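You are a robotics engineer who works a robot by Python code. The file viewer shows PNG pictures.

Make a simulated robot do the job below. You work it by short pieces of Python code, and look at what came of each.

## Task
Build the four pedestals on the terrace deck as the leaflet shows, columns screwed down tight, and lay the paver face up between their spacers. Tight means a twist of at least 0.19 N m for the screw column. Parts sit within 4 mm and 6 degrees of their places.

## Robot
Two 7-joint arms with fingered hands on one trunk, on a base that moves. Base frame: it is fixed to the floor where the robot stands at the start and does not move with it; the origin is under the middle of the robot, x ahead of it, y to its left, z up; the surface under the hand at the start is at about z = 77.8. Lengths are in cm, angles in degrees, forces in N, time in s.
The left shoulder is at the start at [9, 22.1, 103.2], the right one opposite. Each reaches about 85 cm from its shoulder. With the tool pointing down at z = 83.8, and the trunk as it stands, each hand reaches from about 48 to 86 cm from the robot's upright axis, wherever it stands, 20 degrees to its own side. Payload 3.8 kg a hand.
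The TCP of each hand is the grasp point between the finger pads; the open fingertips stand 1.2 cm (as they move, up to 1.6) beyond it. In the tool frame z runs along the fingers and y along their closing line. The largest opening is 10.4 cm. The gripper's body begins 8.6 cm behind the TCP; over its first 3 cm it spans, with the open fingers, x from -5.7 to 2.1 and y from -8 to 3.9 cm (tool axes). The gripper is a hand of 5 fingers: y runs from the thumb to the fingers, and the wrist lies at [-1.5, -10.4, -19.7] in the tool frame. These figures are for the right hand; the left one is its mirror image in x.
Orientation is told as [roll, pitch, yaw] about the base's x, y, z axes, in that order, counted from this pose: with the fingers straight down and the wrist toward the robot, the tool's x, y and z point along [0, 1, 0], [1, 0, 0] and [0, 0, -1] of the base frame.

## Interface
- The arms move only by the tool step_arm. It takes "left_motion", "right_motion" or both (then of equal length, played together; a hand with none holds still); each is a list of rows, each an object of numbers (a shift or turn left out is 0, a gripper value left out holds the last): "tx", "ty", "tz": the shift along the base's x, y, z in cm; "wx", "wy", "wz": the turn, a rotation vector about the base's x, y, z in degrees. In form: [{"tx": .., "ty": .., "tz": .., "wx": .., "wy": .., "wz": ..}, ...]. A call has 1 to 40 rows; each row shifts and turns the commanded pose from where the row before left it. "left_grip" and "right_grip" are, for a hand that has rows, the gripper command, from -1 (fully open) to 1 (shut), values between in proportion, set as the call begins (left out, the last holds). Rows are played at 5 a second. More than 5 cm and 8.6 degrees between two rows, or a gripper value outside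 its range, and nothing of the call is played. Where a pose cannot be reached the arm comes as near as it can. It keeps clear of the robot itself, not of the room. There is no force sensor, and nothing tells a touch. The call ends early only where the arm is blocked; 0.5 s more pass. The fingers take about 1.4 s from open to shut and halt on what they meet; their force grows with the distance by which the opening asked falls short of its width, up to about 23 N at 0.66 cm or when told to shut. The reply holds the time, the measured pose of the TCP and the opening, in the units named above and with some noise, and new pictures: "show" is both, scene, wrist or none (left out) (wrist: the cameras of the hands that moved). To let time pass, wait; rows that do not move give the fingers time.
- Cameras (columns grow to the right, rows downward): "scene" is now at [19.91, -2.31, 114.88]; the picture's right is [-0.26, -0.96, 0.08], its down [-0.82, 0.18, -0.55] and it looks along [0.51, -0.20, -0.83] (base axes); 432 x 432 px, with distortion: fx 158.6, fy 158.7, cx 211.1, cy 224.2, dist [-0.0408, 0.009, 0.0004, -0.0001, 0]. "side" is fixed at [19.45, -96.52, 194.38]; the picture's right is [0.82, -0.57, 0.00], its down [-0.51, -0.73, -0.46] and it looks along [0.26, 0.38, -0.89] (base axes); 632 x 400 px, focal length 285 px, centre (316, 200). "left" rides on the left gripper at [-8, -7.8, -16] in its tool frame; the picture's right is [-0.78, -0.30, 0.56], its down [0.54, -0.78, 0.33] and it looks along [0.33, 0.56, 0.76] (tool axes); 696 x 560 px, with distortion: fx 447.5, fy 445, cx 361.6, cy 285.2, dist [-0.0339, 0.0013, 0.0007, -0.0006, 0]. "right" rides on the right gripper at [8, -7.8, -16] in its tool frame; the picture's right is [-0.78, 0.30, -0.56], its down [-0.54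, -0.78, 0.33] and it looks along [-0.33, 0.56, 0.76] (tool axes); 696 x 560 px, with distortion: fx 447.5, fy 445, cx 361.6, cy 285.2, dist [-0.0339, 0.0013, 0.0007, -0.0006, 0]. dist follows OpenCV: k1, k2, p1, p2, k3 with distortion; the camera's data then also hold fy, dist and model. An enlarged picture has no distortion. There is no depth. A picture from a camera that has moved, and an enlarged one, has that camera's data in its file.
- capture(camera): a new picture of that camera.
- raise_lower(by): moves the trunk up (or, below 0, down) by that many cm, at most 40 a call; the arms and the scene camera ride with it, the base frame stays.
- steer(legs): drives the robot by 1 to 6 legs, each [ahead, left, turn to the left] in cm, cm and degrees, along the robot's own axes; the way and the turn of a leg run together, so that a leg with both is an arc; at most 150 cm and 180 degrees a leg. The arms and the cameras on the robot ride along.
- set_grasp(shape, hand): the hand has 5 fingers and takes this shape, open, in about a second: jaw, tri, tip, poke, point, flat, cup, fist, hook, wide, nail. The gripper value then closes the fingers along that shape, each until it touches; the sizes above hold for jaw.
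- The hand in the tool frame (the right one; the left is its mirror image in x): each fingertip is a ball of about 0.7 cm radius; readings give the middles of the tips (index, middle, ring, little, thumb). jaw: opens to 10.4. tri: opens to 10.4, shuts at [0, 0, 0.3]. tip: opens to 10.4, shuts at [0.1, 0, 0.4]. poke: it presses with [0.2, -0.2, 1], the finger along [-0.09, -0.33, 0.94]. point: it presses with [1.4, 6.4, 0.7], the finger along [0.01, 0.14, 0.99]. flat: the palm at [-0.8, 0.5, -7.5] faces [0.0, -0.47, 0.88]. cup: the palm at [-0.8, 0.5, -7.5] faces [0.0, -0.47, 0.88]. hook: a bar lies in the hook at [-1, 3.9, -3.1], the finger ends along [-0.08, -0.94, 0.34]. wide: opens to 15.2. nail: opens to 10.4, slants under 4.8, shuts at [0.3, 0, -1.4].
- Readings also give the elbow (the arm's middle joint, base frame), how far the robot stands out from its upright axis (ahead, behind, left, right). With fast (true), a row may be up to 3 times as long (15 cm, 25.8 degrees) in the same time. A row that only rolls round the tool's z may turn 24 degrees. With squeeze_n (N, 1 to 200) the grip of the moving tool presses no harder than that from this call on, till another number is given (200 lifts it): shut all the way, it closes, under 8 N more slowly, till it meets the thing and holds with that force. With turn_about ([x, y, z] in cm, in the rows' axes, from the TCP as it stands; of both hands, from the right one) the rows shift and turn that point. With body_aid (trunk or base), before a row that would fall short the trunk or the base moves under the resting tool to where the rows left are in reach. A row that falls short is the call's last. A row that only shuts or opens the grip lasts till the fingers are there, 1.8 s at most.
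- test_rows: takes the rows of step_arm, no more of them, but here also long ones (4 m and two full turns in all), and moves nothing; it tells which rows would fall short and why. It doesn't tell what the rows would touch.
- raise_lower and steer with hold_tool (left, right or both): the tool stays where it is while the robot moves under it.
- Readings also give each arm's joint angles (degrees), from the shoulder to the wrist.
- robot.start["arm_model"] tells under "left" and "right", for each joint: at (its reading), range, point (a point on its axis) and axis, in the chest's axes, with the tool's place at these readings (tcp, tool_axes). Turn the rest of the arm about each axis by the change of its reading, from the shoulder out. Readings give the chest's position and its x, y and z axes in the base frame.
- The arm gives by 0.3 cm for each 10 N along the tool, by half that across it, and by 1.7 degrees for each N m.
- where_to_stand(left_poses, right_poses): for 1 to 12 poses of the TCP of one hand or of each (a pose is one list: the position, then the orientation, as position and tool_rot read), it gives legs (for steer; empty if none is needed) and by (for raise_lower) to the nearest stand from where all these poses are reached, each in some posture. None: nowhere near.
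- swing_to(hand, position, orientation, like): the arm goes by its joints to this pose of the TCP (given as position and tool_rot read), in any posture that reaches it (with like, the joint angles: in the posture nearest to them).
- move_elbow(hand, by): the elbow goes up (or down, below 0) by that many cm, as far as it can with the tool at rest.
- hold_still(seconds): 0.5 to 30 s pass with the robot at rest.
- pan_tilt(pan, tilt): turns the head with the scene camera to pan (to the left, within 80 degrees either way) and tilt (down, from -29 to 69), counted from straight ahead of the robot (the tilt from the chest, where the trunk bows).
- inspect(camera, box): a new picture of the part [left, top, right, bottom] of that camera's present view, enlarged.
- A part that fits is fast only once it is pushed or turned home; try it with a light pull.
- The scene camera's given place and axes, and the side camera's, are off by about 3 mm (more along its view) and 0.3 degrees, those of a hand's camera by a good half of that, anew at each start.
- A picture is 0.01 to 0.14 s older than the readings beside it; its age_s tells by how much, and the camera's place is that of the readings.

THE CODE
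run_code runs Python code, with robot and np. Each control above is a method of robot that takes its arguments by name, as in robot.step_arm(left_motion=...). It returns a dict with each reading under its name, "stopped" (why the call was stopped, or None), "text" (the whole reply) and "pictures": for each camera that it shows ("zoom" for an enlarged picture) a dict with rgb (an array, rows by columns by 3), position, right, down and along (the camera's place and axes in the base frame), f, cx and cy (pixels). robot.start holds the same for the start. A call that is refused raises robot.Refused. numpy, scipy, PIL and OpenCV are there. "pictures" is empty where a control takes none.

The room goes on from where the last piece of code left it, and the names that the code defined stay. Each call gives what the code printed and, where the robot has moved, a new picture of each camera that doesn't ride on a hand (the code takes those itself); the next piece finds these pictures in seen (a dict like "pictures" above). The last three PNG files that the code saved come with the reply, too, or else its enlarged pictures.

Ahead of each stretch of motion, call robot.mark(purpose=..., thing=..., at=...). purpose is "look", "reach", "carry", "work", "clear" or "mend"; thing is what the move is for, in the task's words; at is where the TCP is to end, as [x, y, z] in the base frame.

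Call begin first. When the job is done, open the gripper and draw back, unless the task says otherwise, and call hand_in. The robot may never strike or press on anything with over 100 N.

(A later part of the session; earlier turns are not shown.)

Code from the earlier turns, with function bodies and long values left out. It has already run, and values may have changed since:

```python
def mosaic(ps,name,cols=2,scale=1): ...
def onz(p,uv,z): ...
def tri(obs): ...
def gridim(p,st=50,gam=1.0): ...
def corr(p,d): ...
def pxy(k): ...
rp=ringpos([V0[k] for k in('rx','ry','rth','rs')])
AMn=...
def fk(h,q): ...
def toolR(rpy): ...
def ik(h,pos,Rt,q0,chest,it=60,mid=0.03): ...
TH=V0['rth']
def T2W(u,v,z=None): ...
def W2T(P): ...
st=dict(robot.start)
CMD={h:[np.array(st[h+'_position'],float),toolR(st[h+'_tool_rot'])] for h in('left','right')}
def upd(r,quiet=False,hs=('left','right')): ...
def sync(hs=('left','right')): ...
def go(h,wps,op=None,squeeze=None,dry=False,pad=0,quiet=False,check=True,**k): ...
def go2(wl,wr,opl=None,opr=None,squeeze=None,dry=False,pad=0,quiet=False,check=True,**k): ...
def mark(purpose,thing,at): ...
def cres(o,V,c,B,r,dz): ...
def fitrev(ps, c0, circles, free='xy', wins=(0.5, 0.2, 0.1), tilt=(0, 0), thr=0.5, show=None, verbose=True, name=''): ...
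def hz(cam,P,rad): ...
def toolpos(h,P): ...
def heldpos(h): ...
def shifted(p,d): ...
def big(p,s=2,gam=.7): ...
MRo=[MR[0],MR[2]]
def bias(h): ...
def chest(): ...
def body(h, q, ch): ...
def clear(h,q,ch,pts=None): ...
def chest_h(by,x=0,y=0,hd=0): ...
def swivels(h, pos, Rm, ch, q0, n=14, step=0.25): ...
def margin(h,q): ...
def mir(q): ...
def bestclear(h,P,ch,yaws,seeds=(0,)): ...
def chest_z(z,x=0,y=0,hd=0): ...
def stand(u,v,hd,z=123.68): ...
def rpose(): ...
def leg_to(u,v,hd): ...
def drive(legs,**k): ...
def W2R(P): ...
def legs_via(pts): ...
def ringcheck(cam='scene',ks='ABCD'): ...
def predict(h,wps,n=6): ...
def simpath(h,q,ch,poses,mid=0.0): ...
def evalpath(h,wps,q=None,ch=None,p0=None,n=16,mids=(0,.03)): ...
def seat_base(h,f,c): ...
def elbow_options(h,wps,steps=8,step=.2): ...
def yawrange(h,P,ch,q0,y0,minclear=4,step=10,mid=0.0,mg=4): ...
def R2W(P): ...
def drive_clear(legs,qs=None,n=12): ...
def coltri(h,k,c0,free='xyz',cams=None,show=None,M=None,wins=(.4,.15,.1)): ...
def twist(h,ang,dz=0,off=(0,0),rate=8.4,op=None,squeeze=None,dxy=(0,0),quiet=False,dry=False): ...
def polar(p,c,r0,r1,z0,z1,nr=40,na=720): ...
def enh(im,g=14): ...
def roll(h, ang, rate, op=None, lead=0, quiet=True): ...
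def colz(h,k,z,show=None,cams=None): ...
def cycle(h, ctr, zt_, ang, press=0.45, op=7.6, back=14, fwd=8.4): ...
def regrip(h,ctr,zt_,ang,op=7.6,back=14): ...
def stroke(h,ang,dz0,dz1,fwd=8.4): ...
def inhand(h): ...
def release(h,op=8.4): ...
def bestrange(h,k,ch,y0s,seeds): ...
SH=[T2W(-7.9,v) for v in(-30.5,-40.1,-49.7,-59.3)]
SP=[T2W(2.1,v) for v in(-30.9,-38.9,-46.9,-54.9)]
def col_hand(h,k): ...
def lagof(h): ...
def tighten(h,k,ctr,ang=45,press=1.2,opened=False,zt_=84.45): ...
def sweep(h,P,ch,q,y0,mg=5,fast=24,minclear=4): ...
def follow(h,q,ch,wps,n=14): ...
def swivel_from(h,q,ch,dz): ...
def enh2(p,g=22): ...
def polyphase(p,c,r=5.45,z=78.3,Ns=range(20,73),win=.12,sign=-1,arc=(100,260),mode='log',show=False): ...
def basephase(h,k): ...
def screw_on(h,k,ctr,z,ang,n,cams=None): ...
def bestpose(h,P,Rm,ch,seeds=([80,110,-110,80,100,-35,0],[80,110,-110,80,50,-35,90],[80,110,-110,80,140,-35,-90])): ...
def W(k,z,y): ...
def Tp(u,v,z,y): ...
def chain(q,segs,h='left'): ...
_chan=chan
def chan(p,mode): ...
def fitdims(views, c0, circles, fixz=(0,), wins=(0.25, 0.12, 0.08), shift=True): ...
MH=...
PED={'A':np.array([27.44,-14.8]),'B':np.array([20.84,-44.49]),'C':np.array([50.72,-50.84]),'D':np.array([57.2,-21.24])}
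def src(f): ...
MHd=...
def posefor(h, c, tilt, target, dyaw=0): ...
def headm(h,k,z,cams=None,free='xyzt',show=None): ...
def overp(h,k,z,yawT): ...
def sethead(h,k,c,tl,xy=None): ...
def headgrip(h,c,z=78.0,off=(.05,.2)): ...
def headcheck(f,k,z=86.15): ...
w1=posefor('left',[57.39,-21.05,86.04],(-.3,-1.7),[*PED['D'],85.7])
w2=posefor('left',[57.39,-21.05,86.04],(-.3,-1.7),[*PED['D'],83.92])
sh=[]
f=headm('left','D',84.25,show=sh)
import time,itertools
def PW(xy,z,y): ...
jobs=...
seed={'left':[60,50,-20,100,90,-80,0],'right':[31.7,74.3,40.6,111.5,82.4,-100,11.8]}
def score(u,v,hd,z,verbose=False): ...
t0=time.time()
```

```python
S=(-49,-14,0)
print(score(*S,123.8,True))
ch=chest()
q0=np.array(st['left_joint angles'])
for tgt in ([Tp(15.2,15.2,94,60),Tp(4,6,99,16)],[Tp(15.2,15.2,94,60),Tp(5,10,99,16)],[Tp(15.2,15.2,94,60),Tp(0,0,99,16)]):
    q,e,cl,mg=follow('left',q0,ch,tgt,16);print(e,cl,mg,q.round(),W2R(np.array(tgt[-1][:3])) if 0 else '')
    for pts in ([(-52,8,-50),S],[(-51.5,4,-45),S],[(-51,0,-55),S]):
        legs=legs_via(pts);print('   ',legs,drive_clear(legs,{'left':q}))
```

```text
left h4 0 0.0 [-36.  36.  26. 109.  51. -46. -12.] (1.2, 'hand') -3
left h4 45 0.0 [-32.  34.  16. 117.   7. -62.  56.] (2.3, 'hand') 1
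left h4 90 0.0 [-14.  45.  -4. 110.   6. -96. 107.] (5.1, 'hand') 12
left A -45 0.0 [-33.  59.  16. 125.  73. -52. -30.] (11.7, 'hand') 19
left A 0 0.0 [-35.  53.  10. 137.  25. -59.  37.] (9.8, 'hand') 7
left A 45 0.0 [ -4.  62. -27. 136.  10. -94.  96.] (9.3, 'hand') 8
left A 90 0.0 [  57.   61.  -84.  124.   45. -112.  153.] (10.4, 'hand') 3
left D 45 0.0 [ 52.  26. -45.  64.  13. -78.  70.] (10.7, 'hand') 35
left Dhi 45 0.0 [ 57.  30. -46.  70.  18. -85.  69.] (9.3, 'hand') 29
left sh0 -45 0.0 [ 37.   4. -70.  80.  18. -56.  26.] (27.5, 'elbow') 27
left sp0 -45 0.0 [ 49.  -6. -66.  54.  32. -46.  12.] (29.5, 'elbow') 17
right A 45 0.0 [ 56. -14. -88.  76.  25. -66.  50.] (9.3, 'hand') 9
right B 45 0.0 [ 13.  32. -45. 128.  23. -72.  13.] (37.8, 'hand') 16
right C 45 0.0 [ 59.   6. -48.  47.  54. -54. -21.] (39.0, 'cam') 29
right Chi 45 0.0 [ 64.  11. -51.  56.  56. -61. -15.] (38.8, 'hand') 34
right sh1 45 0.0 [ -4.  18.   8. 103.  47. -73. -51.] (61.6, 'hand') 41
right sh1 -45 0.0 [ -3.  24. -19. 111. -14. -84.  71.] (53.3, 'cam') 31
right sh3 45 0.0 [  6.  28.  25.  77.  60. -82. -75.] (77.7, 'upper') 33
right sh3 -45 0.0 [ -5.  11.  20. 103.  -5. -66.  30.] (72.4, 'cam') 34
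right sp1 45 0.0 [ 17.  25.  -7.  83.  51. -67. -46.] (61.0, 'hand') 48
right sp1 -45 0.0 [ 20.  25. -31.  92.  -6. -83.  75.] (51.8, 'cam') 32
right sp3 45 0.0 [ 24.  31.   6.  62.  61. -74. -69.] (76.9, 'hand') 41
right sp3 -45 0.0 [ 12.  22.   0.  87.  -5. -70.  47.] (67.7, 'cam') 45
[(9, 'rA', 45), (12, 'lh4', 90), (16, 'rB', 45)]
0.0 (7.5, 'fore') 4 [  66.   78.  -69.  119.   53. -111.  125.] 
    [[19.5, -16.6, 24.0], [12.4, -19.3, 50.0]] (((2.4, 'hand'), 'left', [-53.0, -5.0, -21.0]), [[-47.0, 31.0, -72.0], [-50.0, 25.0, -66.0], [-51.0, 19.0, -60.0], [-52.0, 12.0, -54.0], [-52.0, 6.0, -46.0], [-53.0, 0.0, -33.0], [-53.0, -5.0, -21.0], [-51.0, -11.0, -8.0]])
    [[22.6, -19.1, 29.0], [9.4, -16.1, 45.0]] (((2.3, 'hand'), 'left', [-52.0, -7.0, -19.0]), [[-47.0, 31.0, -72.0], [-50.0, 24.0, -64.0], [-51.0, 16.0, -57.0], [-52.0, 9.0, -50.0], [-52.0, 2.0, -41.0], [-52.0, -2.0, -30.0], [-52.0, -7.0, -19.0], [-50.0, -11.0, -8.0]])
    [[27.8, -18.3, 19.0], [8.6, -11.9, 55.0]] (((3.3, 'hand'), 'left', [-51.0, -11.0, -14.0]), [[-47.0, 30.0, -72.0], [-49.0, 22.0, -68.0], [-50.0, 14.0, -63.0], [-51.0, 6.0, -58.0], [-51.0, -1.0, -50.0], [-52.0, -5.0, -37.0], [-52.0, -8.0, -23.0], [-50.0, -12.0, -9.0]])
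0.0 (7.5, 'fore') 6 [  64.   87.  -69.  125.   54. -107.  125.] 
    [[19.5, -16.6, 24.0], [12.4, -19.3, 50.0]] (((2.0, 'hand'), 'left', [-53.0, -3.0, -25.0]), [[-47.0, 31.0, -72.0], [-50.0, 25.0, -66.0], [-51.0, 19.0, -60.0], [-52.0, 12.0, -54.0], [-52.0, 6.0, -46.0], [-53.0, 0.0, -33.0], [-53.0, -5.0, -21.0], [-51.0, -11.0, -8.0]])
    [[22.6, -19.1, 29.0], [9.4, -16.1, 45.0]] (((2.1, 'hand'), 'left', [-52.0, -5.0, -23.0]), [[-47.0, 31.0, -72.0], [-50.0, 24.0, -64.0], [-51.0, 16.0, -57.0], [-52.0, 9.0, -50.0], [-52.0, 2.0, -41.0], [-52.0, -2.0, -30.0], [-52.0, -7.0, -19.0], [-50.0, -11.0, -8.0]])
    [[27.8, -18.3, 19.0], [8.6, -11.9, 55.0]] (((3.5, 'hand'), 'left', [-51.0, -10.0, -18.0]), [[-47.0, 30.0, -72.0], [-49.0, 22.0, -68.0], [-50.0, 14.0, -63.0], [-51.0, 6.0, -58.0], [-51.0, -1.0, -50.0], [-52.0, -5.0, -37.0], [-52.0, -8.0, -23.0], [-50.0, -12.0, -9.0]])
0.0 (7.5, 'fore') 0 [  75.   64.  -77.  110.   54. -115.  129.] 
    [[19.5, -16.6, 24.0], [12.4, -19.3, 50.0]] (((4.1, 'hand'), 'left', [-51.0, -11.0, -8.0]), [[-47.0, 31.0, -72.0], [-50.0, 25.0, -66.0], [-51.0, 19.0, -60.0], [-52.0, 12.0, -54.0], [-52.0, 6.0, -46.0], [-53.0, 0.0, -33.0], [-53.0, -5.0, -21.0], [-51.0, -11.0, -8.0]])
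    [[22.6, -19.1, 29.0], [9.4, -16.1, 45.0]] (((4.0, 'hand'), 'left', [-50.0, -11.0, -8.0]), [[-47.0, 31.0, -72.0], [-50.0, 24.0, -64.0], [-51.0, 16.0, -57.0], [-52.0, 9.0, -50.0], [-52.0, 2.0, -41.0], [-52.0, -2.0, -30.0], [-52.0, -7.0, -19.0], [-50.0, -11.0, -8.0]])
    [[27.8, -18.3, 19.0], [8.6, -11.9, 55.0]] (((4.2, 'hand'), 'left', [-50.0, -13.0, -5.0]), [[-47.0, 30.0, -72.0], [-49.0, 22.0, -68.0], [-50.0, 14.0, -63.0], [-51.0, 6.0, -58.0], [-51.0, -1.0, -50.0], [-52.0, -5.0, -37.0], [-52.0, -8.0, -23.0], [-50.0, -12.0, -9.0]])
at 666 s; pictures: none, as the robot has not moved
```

```python
S=(-49,-14,0)
for tgt in ([Tp(15.2,15.2,94,60),Tp(-6,-4,99,-29)],[Tp(15.2,15.2,94,60),Tp(-8,-2,99,-14)],[Tp(15.2,15.2,94,60),Tp(-6,2,99,-14)]):
    q,e,cl,mg=follow('left',q0,chest(),tgt,16);print(e,cl,mg,q.round())
    for pts in ([(-52,8,-50),S],[(-51,0,-55),S]):
        legs=legs_via(pts);print('   ',legs,drive_clear(legs,{'left':q})[0])
    ch=stand(*S,123.8)
    p,Rm,_,_=fk('left',q);print('   after drive',W2T((ch[1]@p+ch[0])[:2]).round())
    qq=chain(q,[('h4',[W('h4',92,90),W('h4',78,90)]),('A',[W('h4',92,90),W('A',92,45),W('A',86,45)])])
ch=chest()
```

```text
0.0 (7.7, 'fore') 6 [ 69.  66. -72. 121.  43. -96.  96.]
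    [[19.5, -16.6, 24.0], [12.4, -19.3, 50.0]] ((6.9, 'hand'), 'left', [-49.0, -14.0, -0.0])
    [[27.8, -18.3, 19.0], [8.6, -11.9, 55.0]] ((6.8, 'hand'), 'left', [-49.0, -14.0, -0.0])
   after drive [-3. 15.]
   h4 err 0.0 (4.6, 'hand') margin 16 [ 47.  78. -86. 110.  36. -82. 140.]
   A err 0.0 (5.1, 'hand') margin 2 [ 50.  76. -85. 136.  21. -88. 116.]
0.0 (7.6, 'fore') 3 [  70.   61.  -73.  122.   45. -109.  113.]
    [[19.5, -16.6, 24.0], [12.4, -19.3, 50.0]] ((8.8, 'elbow'), 'left', [-47.0, 31.0, -72.0])
    [[27.8, -18.3, 19.0], [8.6, -11.9, 55.0]] ((8.8, 'elbow'), 'left', [-47.0, 30.0, -72.0])
   after drive [-5. 14.]
   h4 err 0.0 (5.0, 'hand') margin 6 [ 48.  78. -86. 110.  36. -82. 140.]
   A err 0.0 (5.1, 'hand') margin 2 [ 51.  76. -85. 136.  21. -88. 116.]
0.0 (7.6, 'fore') 6 [  67.   71.  -71.  130.   46. -106.  112.]
    [[19.5, -16.6, 24.0], [12.4, -19.3, 50.0]] ((8.7, 'hand'), 'left', [-49.0, -14.0, -0.0])
    [[27.8, -18.3, 19.0], [8.6, -11.9, 55.0]] ((8.6, 'hand'), 'left', [-49.0, -14.0, -0.0])
   after drive [-8. 17.]
   h4 err 0.0 (5.0, 'hand') margin 9 [ 47.  78. -86. 110.  36. -82. 140.]
   A err 0.0 (5.1, 'hand') margin 2 [ 50.  76. -85. 136.  21. -88. 116.]
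at 666 s; pictures: none, as the robot has not moved
```

```python
S=(-50,-14.5,0)
mark('clear','head',Tp(-7,-2,99,-14))
release('left',10.4)
go('left',[Tp(15.2,15.2,95,60),Tp(-7,-2,99,-14)],v=4,blend=5)
print(st['left_joint angles'],st['left_elbow'])
g=headm('left','D',84.28,cams=('side','scene'))
legs=legs_via([(-52,6,-50),S]);print(legs,drive_clear(legs))
```

```text
left [57.49, -21.41, 86.3] [1.3, 0.8, 47.6] open 9.6 cmd [ 57.41 -21.39  86.19] [ 1.5  0.9 47.8] t 667.5
   wrist sprang back by 0.0
left [31.81, -33.36, 99.05] [0.0, 0.1, -26.4] open 9.66 cmd [ 31.77 -33.29  99.  ] [  0.    0.  -26.2] t 672.2
[71.5, 62.9, -74.5, 122.0, 45.4, -107.5, 111.5] [47.85, -5.36, 118.56]
head xyzt [ 57.07 -21.23  84.27] [-0.2 -0.1] 43/43:0.002 26/26:-0.013 40/40:-0.004 35/35:-0.012 43/43:0.001 36/38:-0.010 40/40:0.006 31/31:-0.006
[[21.3, -17.6, 24.0], [10.8, -18.3, 50.0]] (((9.0, 'hand'), 'left', [-50.0, -15.0, -0.0]), [[-47.0, 31.0, -72.0], [-50.0, 24.0, -66.0], [-51.0, 17.0, -60.0], [-52.0, 11.0, -54.0], [-53.0, 4.0, -46.0], [-53.0, -1.0, -33.0], [-53.0, -6.0, -21.0], [-52.0, -11.0, -8.0]])
at 674 s; pictures: scene, side, 1265_zoom.png, 1267_zoom.png
```

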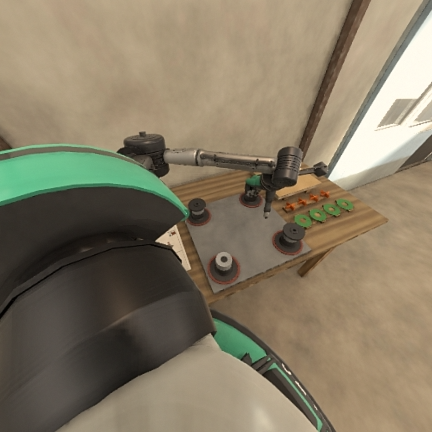

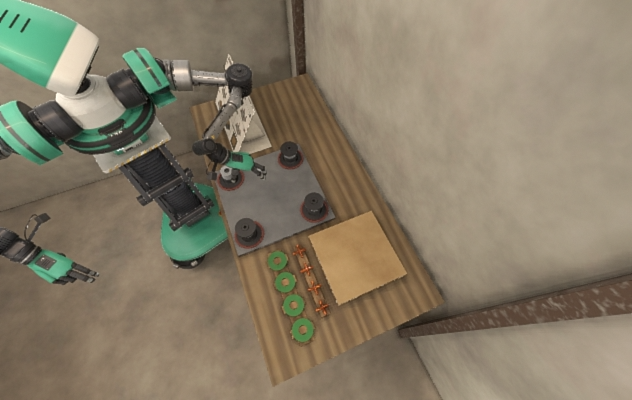

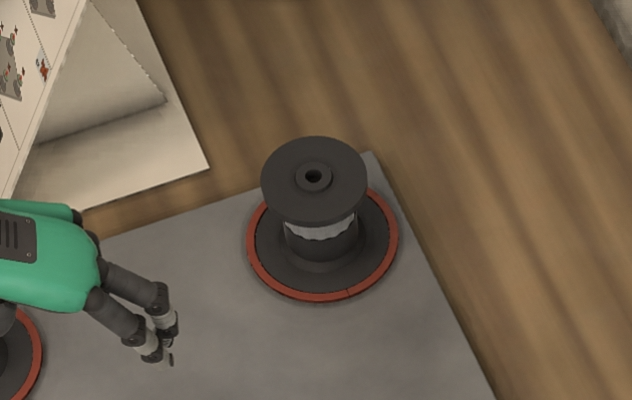

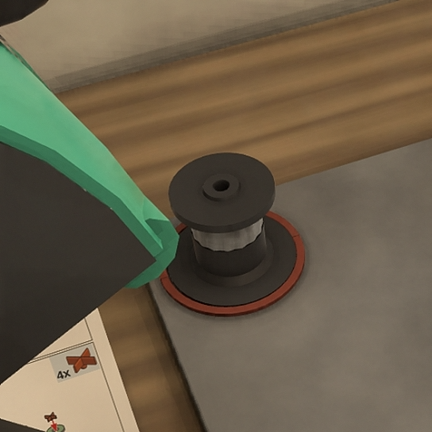

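```python
mark('reach','head',W('h4',78,90))
drive(legs)
r=upd(robot.pan_tilt(pan=0,tilt=55),quiet=True)
print(st['head pan, tilt'],st['left_elbow'],st['right_elbow'])
sync()
for wps in ([W('h4',92,90),W('h4',78,90)],[W('h4',92,90),W('h4',78,90),W('h4',89,90),W('A',89,75),W('A',86,75)]):
    print(evalpath('left',wps,n=20));go('left',wps,dry=True)
```

```text
robot [-13.42, -37.29, -12.2] T [-50.3 -15.5] -0.0 chest [-14.83, -36.69, 123.8] t 679.8
  left [35.83, -18.11, 98.95] [-0.2, -0.1, 47.6] [71.4, 63.0, -74.5, 122.1, 45.3, -107.3, 111.5]
  right [18.59, -78.53, 99.32] [0.1, -0.5, 12.5] [26.5, 106.2, -39.0, 125.7, 91.8, -31.9, 3.4]
[0.0, 55.0] [13.69, 4.91, 118.33] [-21.82, -87.39, 130.45]
[((5.0, 'hand'), 'at', [30.0, 2.0, 78.0], 'err', np.float64(0.0), 'end elbow', [6.0, 9.0, 117.0], (5.0, 'hand'), 'marg', 8), ((5.0, 'hand'), 'at', [30.0, 2.0, 78.0], 'err', np.float64(0.0), 'end elbow', [6.0, 10.0, 117.0], (5.0, 'hand'), 'marg', 8)]
14 rows: every row is in reach
left fingertips at the last pose, as now bent (base frame): [[31.7, 7.0, 77.7], [30.0, 7.5, 77.6], [27.0, 1.4, 83.5], [25.9, 1.5, 84.2], [28.3, -4.3, 77.8]]
[((6.4, 'hand'), 'at', [30.0, 2.0, 81.0], 'err', np.float64(0.0), 'end elbow', [10.0, 6.0, 115.0], (9.6, 'hand'), 'marg', 8), ((6.4, 'hand'), 'at', [30.0, 2.0, 81.0], 'err', np.float64(0.0), 'end elbow', [9.0, 6.0, 113.0], (9.6, 'hand'), 'marg', 7)]
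22 rows: every row is in reach
left fingertips at the last pose, as now bent (base frame): [[30.8, -10.0, 85.7], [29.2, -9.1, 85.6], [24.8, -14.3, 91.5], [23.8, -13.8, 92.2], [24.6, -20.1, 85.8]]
at 683 s; pictures: scene, side
```

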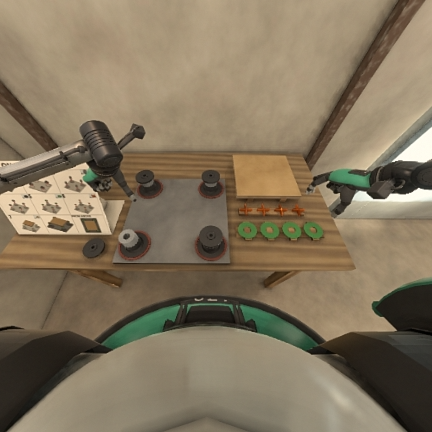

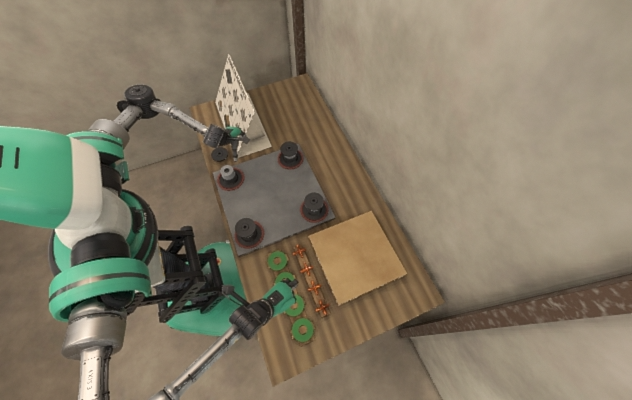

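```python
ps=[hz(c,np.r_[pxy('h4'),77.8],7) for c in ('scene','side')]
f=fitrev(ps,np.r_[pxy('h4'),76.2],MH,'xy',wins=(.8,.3,.1),name='h4')
g=colz('left','A',80.34,cams=('side','scene'));print(PED['A'])
c4=f['c'].copy()
mark('reach','head',np.r_[c4[:2],78])
go('left',[PW(c4-[.5,.5,0],91,88),PW(c4,82,90)],v=3.5,blend=4)
print(st['left_joint angles'],st['left_elbow'],clear('left',np.array(st['left_joint angles']),chest()))
sh=[];p=hz('left',np.r_[c4[:2],77.8],7)
f=fitrev(p,c4,MH,'xy',wins=(.8,.3,.1),show=sh,name='h4 hand');mosaic(sh,'a.png',1)
```

```text
h4 xy [29.58  1.44 76.2 ]  41/41:-0.001 35/36:-0.005 39/39:0.007 34/35:-0.018 33/33:-0.001 30/32:0.023 5/9:-0.043 8/13:-0.042 9/14:0.013 8/13:-0.046
column xyz [ 27.44 -14.8   80.32]  89/89:-0.012 67/75:-0.004 87/87:0.004 62/78:-0.021
[ 27.44 -14.8 ]
left [29.63, 1.41, 81.95] [0.2, 0.2, 77.9] open 9.66 cmd [29.58  1.44 82.  ] [ 0.   0.  77.8] t 692.2
[49.4, 81.5, -81.5, 112.2, 39.9, -85.0, 134.8] [5.47, 10.46, 118.71] (6.9, 'hand')
h4 hand xy [29.63  1.41 76.2 ]  35/37:0.004 36/38:0.009 40/40:-0.001 33/35:0.004 26/29:-0.005
at 693 s; pictures: scene, side, a.png
```

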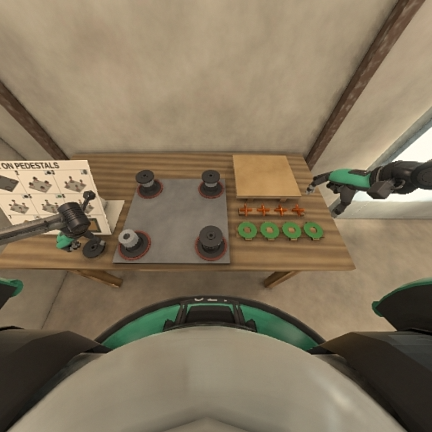

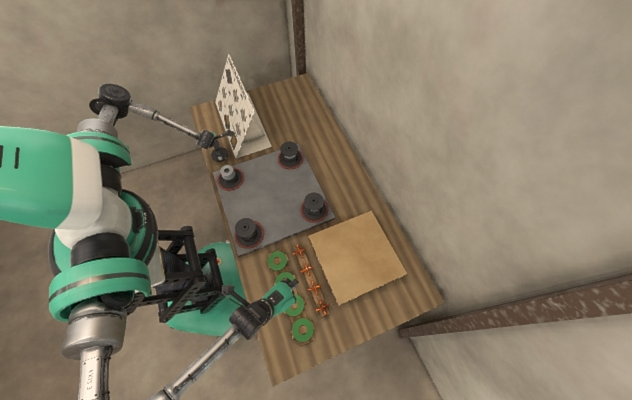

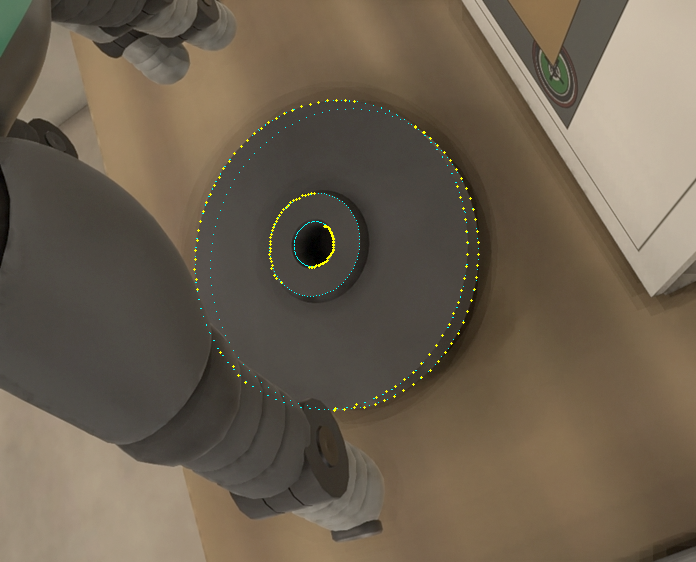

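```python
headgrip('left',f['c'])
assert 7.2<st['left_opening']<8.4
p0=CMD['left'][0]
wps=[list(np.r_[p0[:2],90])+[0,0,TH+90],overp('left','A',88.2,75),overp('left','A',86.1,75)]
mark('carry','head',overp('left','A',84.25,75))
go('left',wps,v=3,blend=2.5,pad=1)
sh=[];f=headm('left','A',86.1,show=sh);mosaic(sh,'b.png',3)
print(PED['A'],heldpos('left'));headcheck(f,'A')
```

```text
left [29.57, 1.12, 77.92] [0.2, 0.2, 77.9] open 9.66 cmd [29.6   1.22 78.  ] [ 0.   0.  77.8] t 697.2
[50.1, 77.1, -87.2, 106.7, 37.7, -81.3, 137.6] [6.53, 9.66, 117.45] (5.1, 'hand')
before closing xy [29.55  1.39 76.2 ]  24/28:0.002 33/33:0.007 40/40:0.001 32/35:0.008 26/28:-0.006
[0.07564618 0.26843438 1.71934799]
left [29.59, 1.11, 77.89] [0.2, 0.2, 77.9] open 7.54 cmd [29.6   1.22 78.  ] [ 0.   0.  77.8] t 700.6
 tips [[-0.86, 4.55, 0.29], [0.98, 4.66, 0.36], [2.55, -0.6, -6.31], [3.58, -0.75, -6.86], [-0.04, -4.43, 0.29]]
gripped xy [29.45  1.19 76.2 ]  18/25:-0.029 31/33:0.008 39/40:-0.001 34/35:0.002 24/27:-0.023
[0.14714703 0.0554197  1.69034078]
left [27.5, -14.89, 87.93] [0.2, -0.1, 62.9] open 7.54 cmd [ 27.55 -14.92  87.79] [ 0.   0.  62.8] t 703.7
head xyzt [ 27.38 -14.69  86.1 ] [ 0.6 -1.5] 15/21:0.023 13/30:-0.053 19/40:-0.053 18/33:0.048 18/20:-0.011 31/34:0.005 5/15:0.056 9/14:0.017 15/21:-0.043 31/33:-0.009 40/40:0.018 31/33:-0.026
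[ 27.44 -14.8 ] [ 27.39034568 -14.76831969  86.24028246]
  fixed z xy [ 27.36 -14.68  86.15]  15/20:-0.018 26/32:-0.022 40/40:0.001 34/35:-0.006
  knurl xy [ 27.42 -14.72  80.34]  33/33:-0.002
  fixed z xy [ 27.36 -14.8   86.15]  24/27:-0.005 26/31:-0.027 16/18:0.002 10/14:0.004
  knurl xy [ 27.45 -14.76  80.34]  32/33:-0.005
  fixed z xy [ 27.27 -14.77  86.15]  16/22:-0.010 31/32:-0.003 40/40:0.002 31/32:0.014
  knurl xy [ 27.49 -14.79  80.34]  29/32:-0.001
hand xyzt [ 27.41 -14.63  86.07] [-0.2 -1.9] 19/20:0.000 26/32:-0.004 40/40:0.003 33/35:0.007
others xyzt [ 27.41 -14.7   86.01] [-0.2 -1.2] 23/26:-0.007 29/32:-0.018 15/18:0.012 12/14:0.003 15/23:-0.002 32/33:-0.010 40/40:0.000 31/32:0.009
at 704 s; pictures: scene, side, a.png
```

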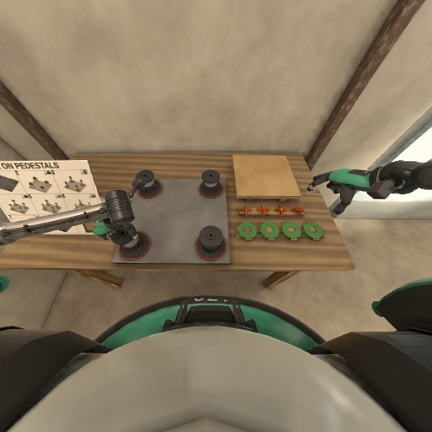

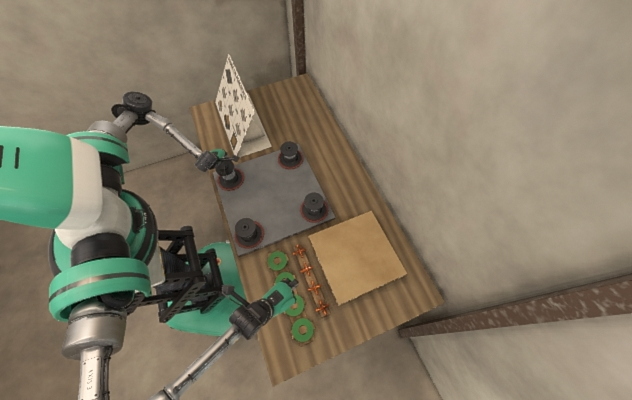

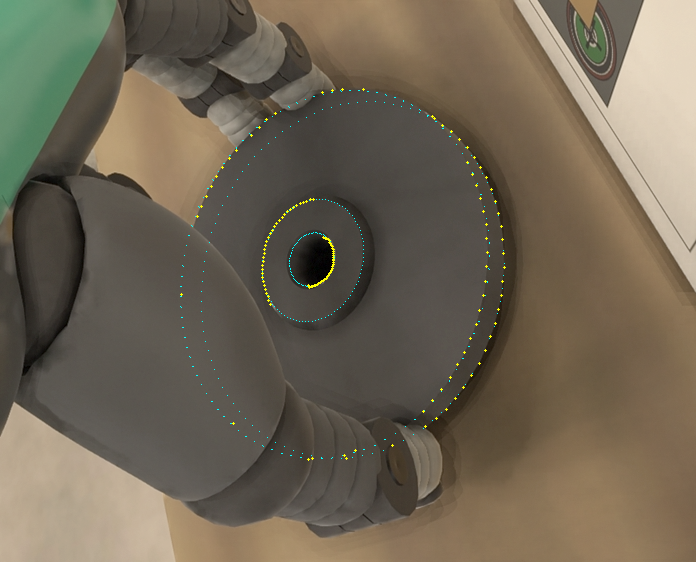

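View /workdir/runs/start0/b.png

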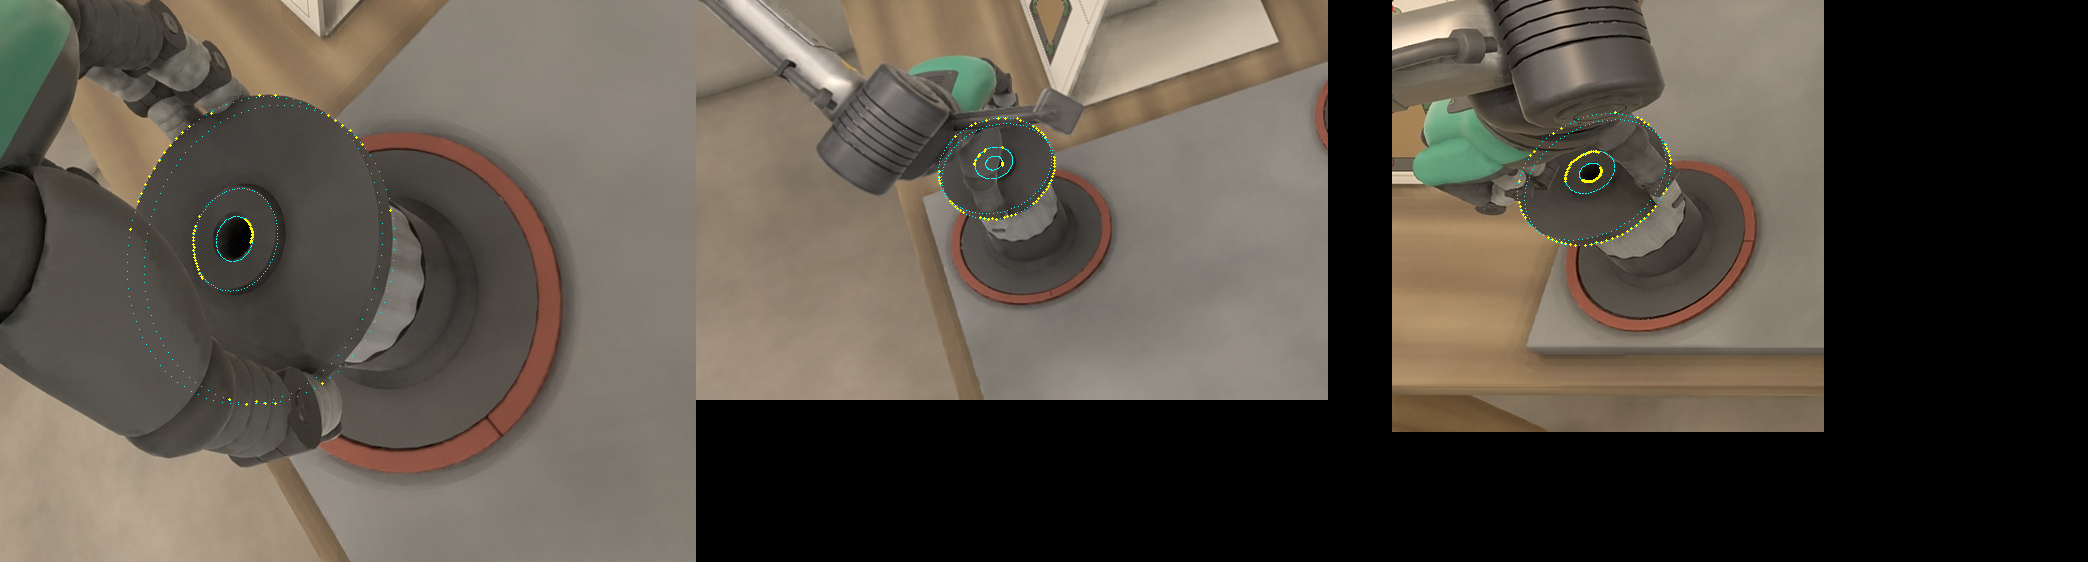

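```python
f=sethead('left','A',[27.40,-14.70,86.05],(-.1,-1.5),(27.45,-14.78))
fitrev(f['ps'][0],np.r_[PED['A'],84.25],MHd,'xyzt',wins=(.4,.15,.1),name='hand');
ims=[hz('scene',np.r_[SH[0]*.5+SH[1]*.5,77.3],9),hz('scene',np.r_[SH[2]*.5+SH[3]*.5,77.3],9),hz('right',np.r_[SH[1],77.3],12),hz('side',np.r_[SH[2]*.5+SH[3]*.5,77.3],9)]
mosaic([big(p,1.5) for p in ims],'a.png',2)
```

```text
left [27.59, -15.02, 85.96] [1.2, 0.6, 62.9] open 7.56 cmd [ 27.64 -15.    85.66] [ 1.4  0.6 62.8] t 705.0
head xyzt [ 27.47 -14.76  84.26] [0.2 0.3] 18/20:0.007 21/29:-0.030 40/40:-0.013 32/35:0.011 24/27:-0.008 27/31:-0.003 4/7:0.040 8/13:0.017 17/23:-0.023 26/29:-0.007 40/40:0.015 31/33:-0.009
hand xyzt [ 27.48 -14.67  84.16] [ 0.5 -0.2] 17/20:0.001 21/30:-0.002 40/40:-0.004 31/35:0.008
at 705 s; pictures: scene, side
```

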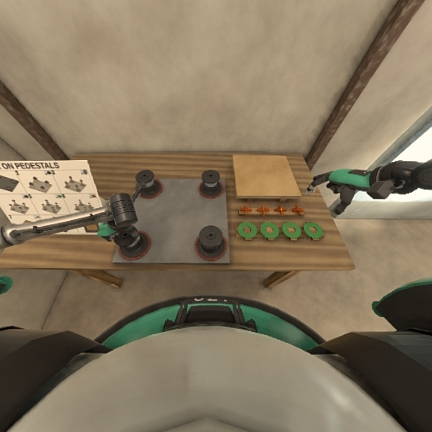

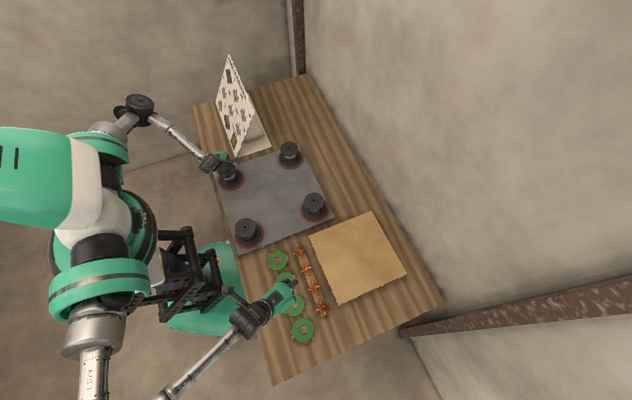

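View /workdir/runs/start0/a.png

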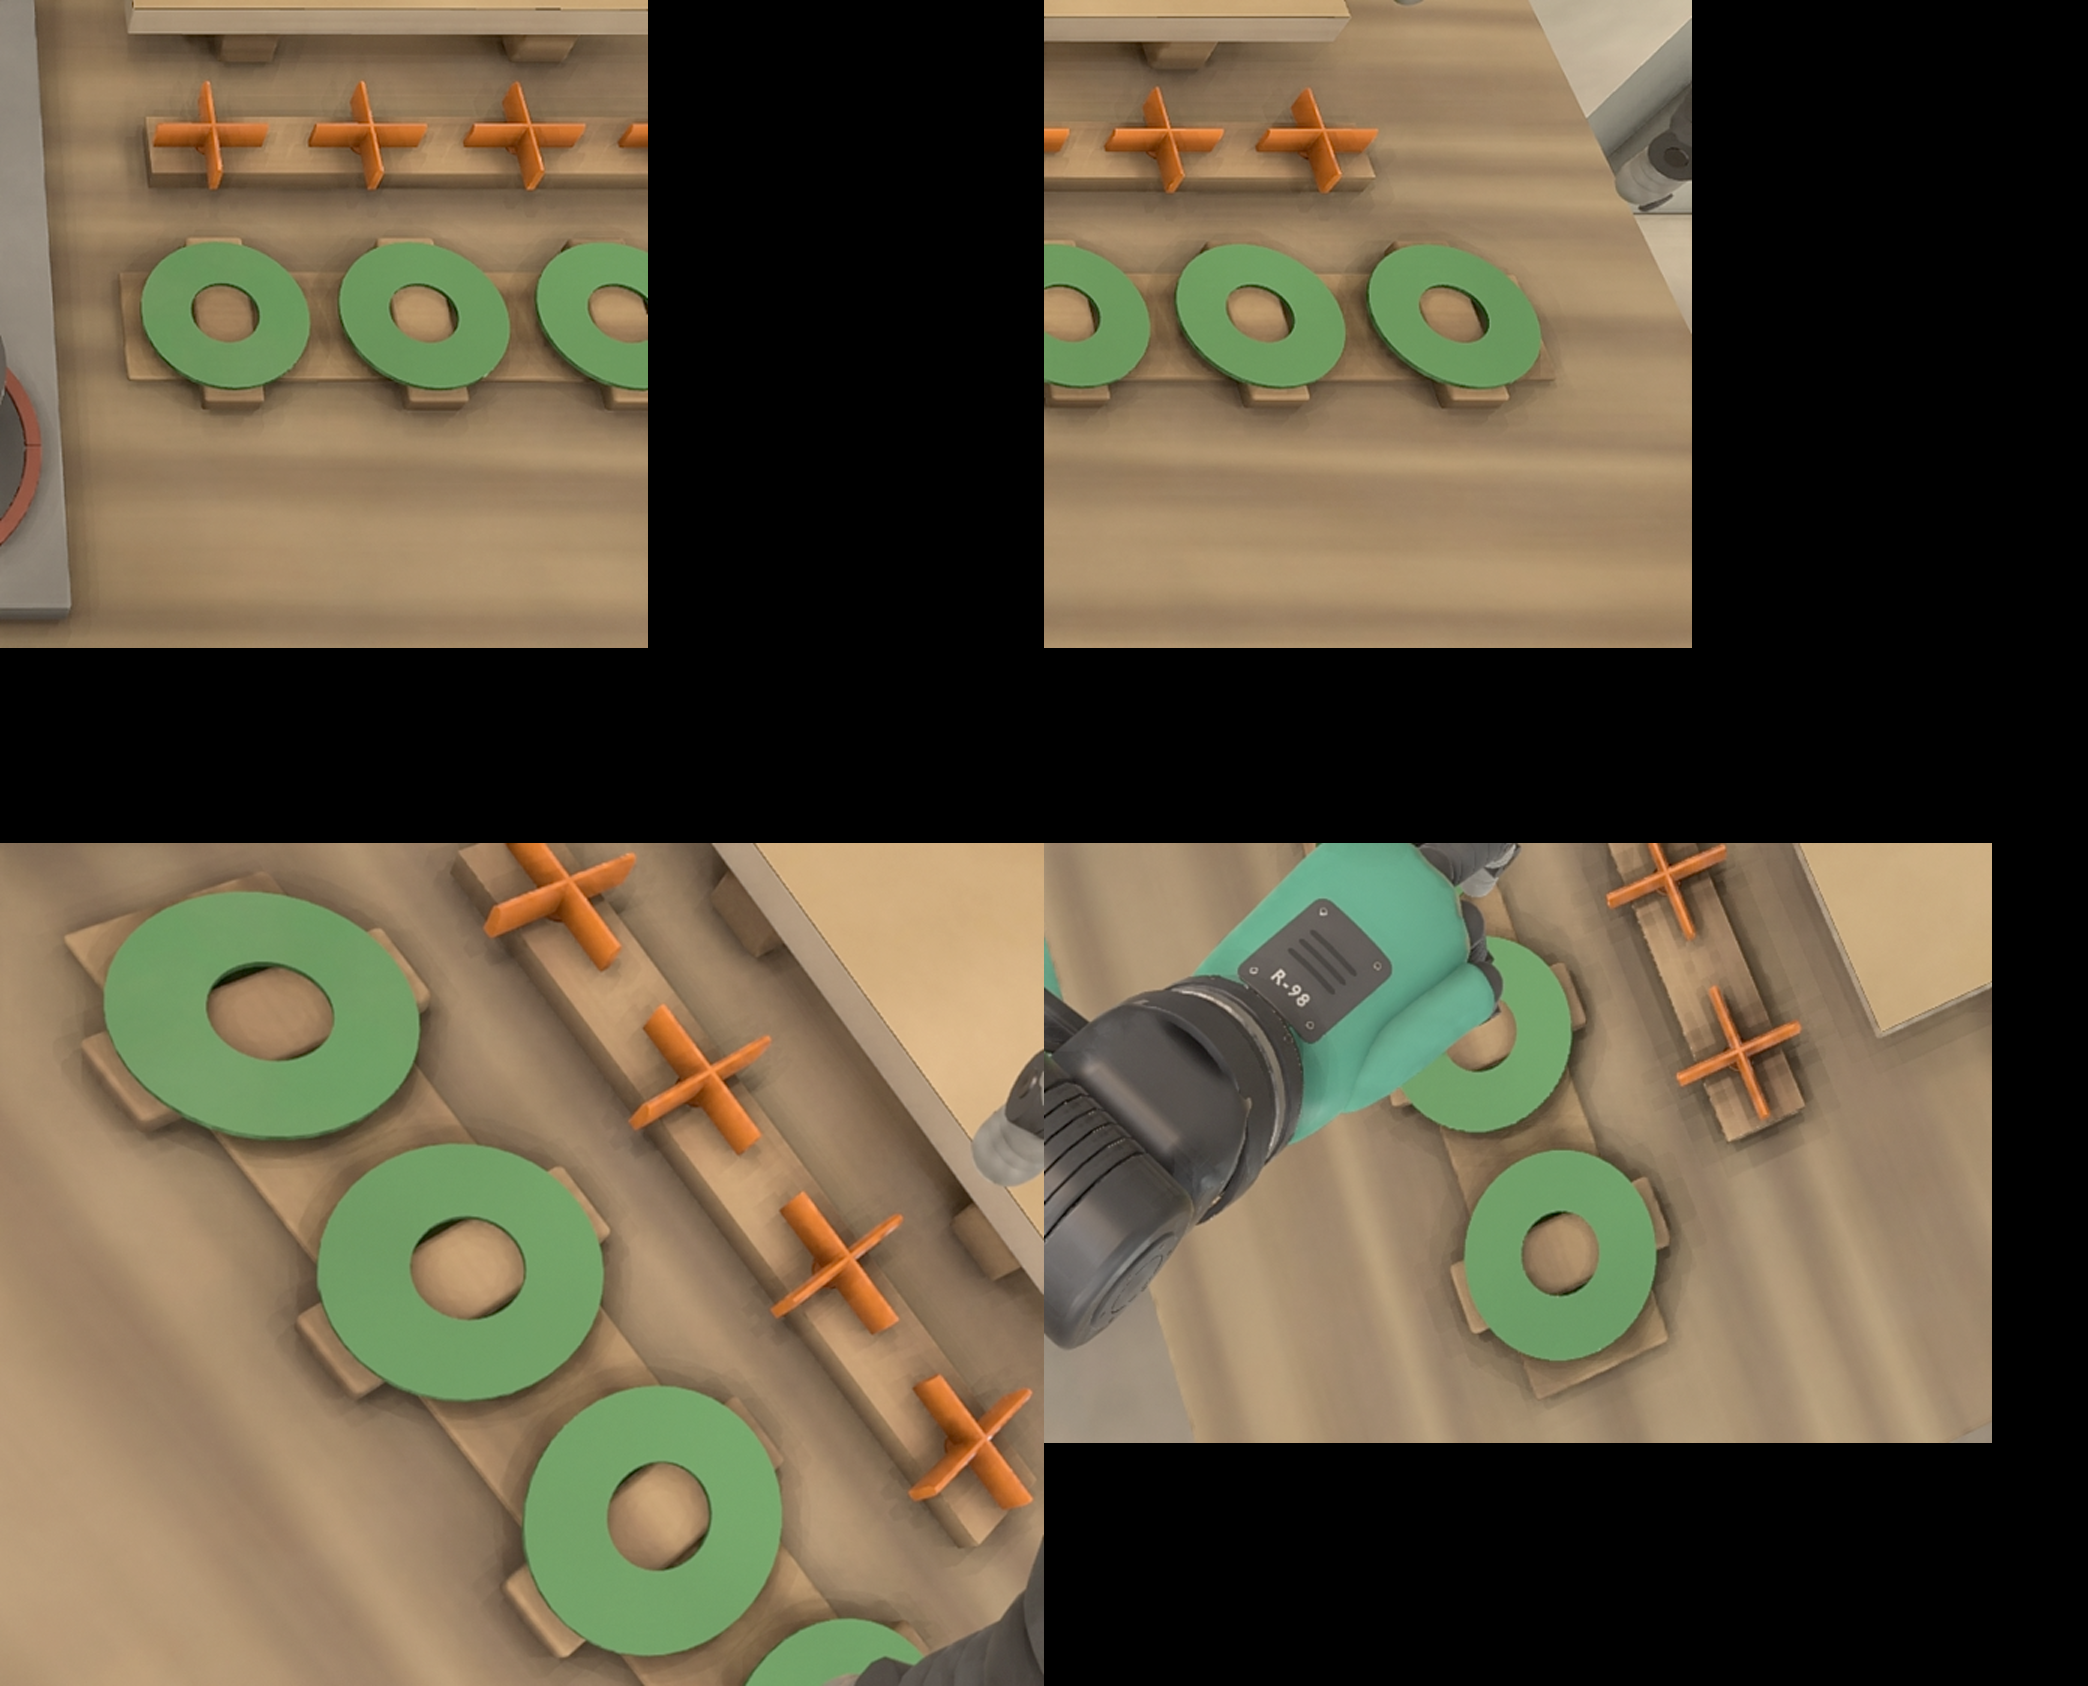

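```python
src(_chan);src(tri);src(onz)
MS=[(4.0,0,-85,85,'green',-1),(4.0,-.3,95,265,'green',-1),(1.6,0,100,260,'green',1),(1.6,-.3,-80,80,'green',1)]
SH3=[];sh=[]
for i in range(4):
    ps=[hz(c,np.r_[SH[i],77.3],6) for c in (('scene','right','side') if i in(0,3) else ('scene','right'))]
    f=fitrev(ps,np.r_[SH[i],77.35],MS,'xyz',wins=(.8,.3,.15),name='shim%d'%i,show=sh);SH3.append(f['c']);print(W2T(f['c'][:2]).round(2))
    if i==0: v0=ps
mosaic(sh,'a.png',4)
fitdims(v0,SH3[0],MS+[(4.0,0,110,250,'log',-1)])
```

```text
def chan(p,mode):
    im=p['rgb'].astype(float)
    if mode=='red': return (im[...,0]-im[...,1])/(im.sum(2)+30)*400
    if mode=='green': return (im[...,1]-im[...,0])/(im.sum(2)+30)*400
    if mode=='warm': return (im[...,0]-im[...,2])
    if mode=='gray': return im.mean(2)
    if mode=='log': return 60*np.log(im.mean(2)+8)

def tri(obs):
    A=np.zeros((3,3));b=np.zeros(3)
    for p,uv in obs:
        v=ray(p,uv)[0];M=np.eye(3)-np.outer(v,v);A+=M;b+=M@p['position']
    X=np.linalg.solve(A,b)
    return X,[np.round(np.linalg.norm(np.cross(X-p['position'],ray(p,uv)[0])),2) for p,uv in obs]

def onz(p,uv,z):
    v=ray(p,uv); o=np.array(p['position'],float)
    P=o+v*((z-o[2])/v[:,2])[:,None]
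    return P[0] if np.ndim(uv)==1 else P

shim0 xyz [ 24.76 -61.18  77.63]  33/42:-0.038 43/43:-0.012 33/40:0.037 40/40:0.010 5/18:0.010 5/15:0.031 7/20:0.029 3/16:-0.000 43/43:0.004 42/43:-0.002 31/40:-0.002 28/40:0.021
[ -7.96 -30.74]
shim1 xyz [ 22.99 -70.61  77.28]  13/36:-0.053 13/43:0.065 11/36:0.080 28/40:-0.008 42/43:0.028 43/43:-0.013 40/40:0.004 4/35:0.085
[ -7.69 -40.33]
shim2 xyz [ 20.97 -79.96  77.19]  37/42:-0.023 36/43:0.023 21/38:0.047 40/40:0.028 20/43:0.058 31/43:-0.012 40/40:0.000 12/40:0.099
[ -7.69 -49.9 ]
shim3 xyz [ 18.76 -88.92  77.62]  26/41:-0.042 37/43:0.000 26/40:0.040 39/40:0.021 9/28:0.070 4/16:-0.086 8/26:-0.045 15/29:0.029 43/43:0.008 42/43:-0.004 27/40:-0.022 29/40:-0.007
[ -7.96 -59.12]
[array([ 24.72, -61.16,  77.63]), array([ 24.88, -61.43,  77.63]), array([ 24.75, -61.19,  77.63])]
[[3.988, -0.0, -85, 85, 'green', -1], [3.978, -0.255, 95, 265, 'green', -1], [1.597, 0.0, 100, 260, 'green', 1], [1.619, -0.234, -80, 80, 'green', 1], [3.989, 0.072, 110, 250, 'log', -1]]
at 705 s; pictures: none, as the robot has not moved
```

```python
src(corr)
obs={}
for cam in ('scene','side'):
    obs[cam]=[]
    for k in 'ABCD':
        ct=np.r_[rp[k],78.17];p=hz(cam,ct+[0,0,4],8)
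        f=fitrev(p,ct,MRo,'xy',wins=(.6,.25,.1),verbose=False)
        g=fitrev(p,np.r_[PED[k],84.25],MHd,'xy',wins=(.5,.2,.1),verbose=False)
        print(cam,k,(f['c']-ct).round(2),(g['c'][:2]-PED[k]).round(2))
        obs[cam].append((p,f,g,k))
```

```text
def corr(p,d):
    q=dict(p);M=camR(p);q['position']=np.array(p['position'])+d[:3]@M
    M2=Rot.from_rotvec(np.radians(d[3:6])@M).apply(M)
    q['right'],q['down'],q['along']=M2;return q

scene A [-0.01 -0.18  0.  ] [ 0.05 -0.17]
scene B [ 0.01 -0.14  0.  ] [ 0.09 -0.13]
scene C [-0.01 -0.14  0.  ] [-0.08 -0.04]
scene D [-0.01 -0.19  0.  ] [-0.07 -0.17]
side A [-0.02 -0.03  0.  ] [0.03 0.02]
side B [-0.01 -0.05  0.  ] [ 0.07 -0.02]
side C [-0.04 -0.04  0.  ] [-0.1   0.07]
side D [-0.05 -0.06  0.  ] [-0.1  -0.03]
at 705 s; pictures: 1351_zoom.png, 1353_zoom.png, 1355_zoom.png
```

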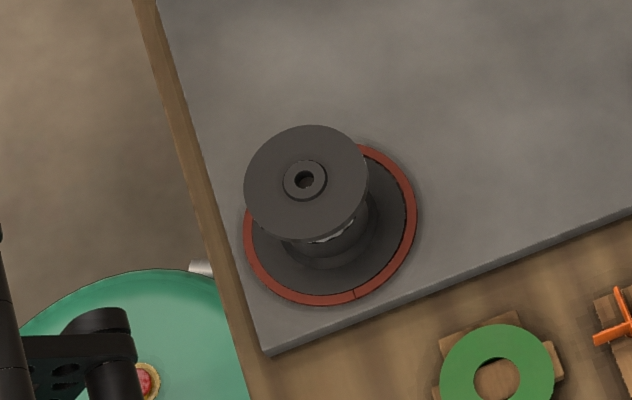

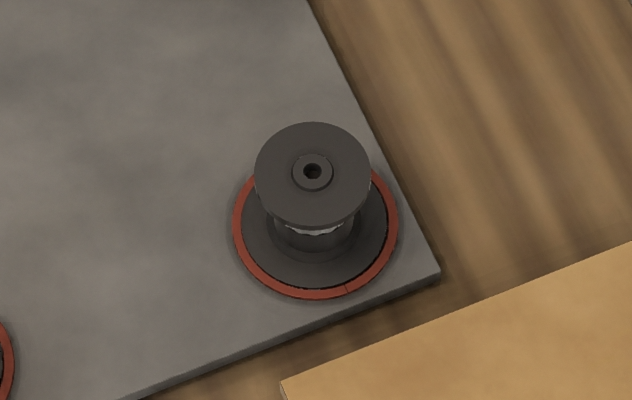

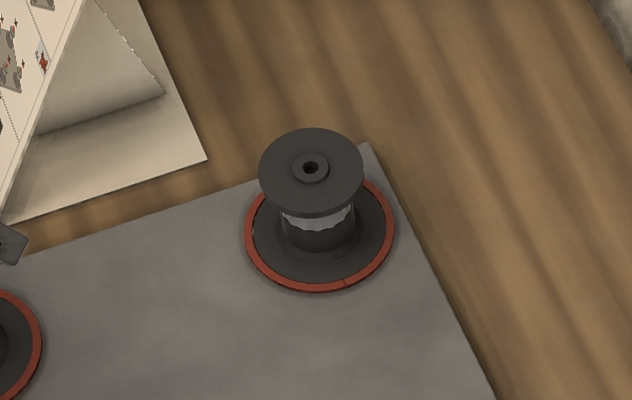

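```python
SHF={'scene':np.array([0,.16,0]),'side':np.array([.03,.04,0]),'left':np.zeros(3),'right':np.zeros(3)}
def hs(cam,P,rad): return shifted(hz(cam,P,rad),SHF[cam])
MS=[(3.99,0,-85,85,'green',-1),(3.98,-.27,95,265,'green',-1),(1.6,0,100,260,'green',1),(1.61,-.25,-80,80,'green',1)]
for i in (0,3):
    ps=[hs(c,np.r_[SH[i],77.3],6) for c in ('scene','side')]
    f=fitrev(ps,np.r_[SH3[i][:2],77.6],MS,'xyz',wins=(.5,.2,.1),name='shim%d'%i);print(W2T(f['c'][:2]).round(2))
    p=hs('right',np.r_[SH[i],77.3],6);fitrev(p,f['c'],MS,'xyz',wins=(.5,.2,.1),name='  right alone');fitrev(p,f['c'],MS,'xy',wins=(.5,.2,.1),name='  right alone')
pa=hs('scene',np.r_[T2W(-10,-28),76.5],3);pb=hs('side',np.r_[T2W(-10,-28),76.5],3);pc=hs('right',np.r_[T2W(-10,-28),76.5],4)
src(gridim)
mosaic([big(pa,2),big(pb,2),big(pc,1.5)],'a.png',3)
```

```text
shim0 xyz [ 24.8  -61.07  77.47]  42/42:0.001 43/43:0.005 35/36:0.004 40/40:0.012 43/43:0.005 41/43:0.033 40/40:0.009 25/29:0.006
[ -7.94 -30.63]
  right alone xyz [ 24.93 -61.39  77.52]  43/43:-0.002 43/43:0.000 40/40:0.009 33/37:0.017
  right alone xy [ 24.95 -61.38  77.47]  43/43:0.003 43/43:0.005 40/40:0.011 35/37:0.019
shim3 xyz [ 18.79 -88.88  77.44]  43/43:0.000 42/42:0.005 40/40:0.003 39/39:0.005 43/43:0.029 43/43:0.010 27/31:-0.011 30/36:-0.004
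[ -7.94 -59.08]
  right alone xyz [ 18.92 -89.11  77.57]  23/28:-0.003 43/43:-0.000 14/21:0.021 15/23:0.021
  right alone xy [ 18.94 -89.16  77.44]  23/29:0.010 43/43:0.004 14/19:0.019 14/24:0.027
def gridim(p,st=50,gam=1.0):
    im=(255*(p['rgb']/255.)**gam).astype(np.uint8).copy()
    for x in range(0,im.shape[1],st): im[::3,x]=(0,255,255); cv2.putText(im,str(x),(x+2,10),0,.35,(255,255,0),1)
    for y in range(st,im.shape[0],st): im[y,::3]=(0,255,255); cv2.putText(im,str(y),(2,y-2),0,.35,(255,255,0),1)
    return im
at 705 s; pictures: none, as the robot has not moved
```

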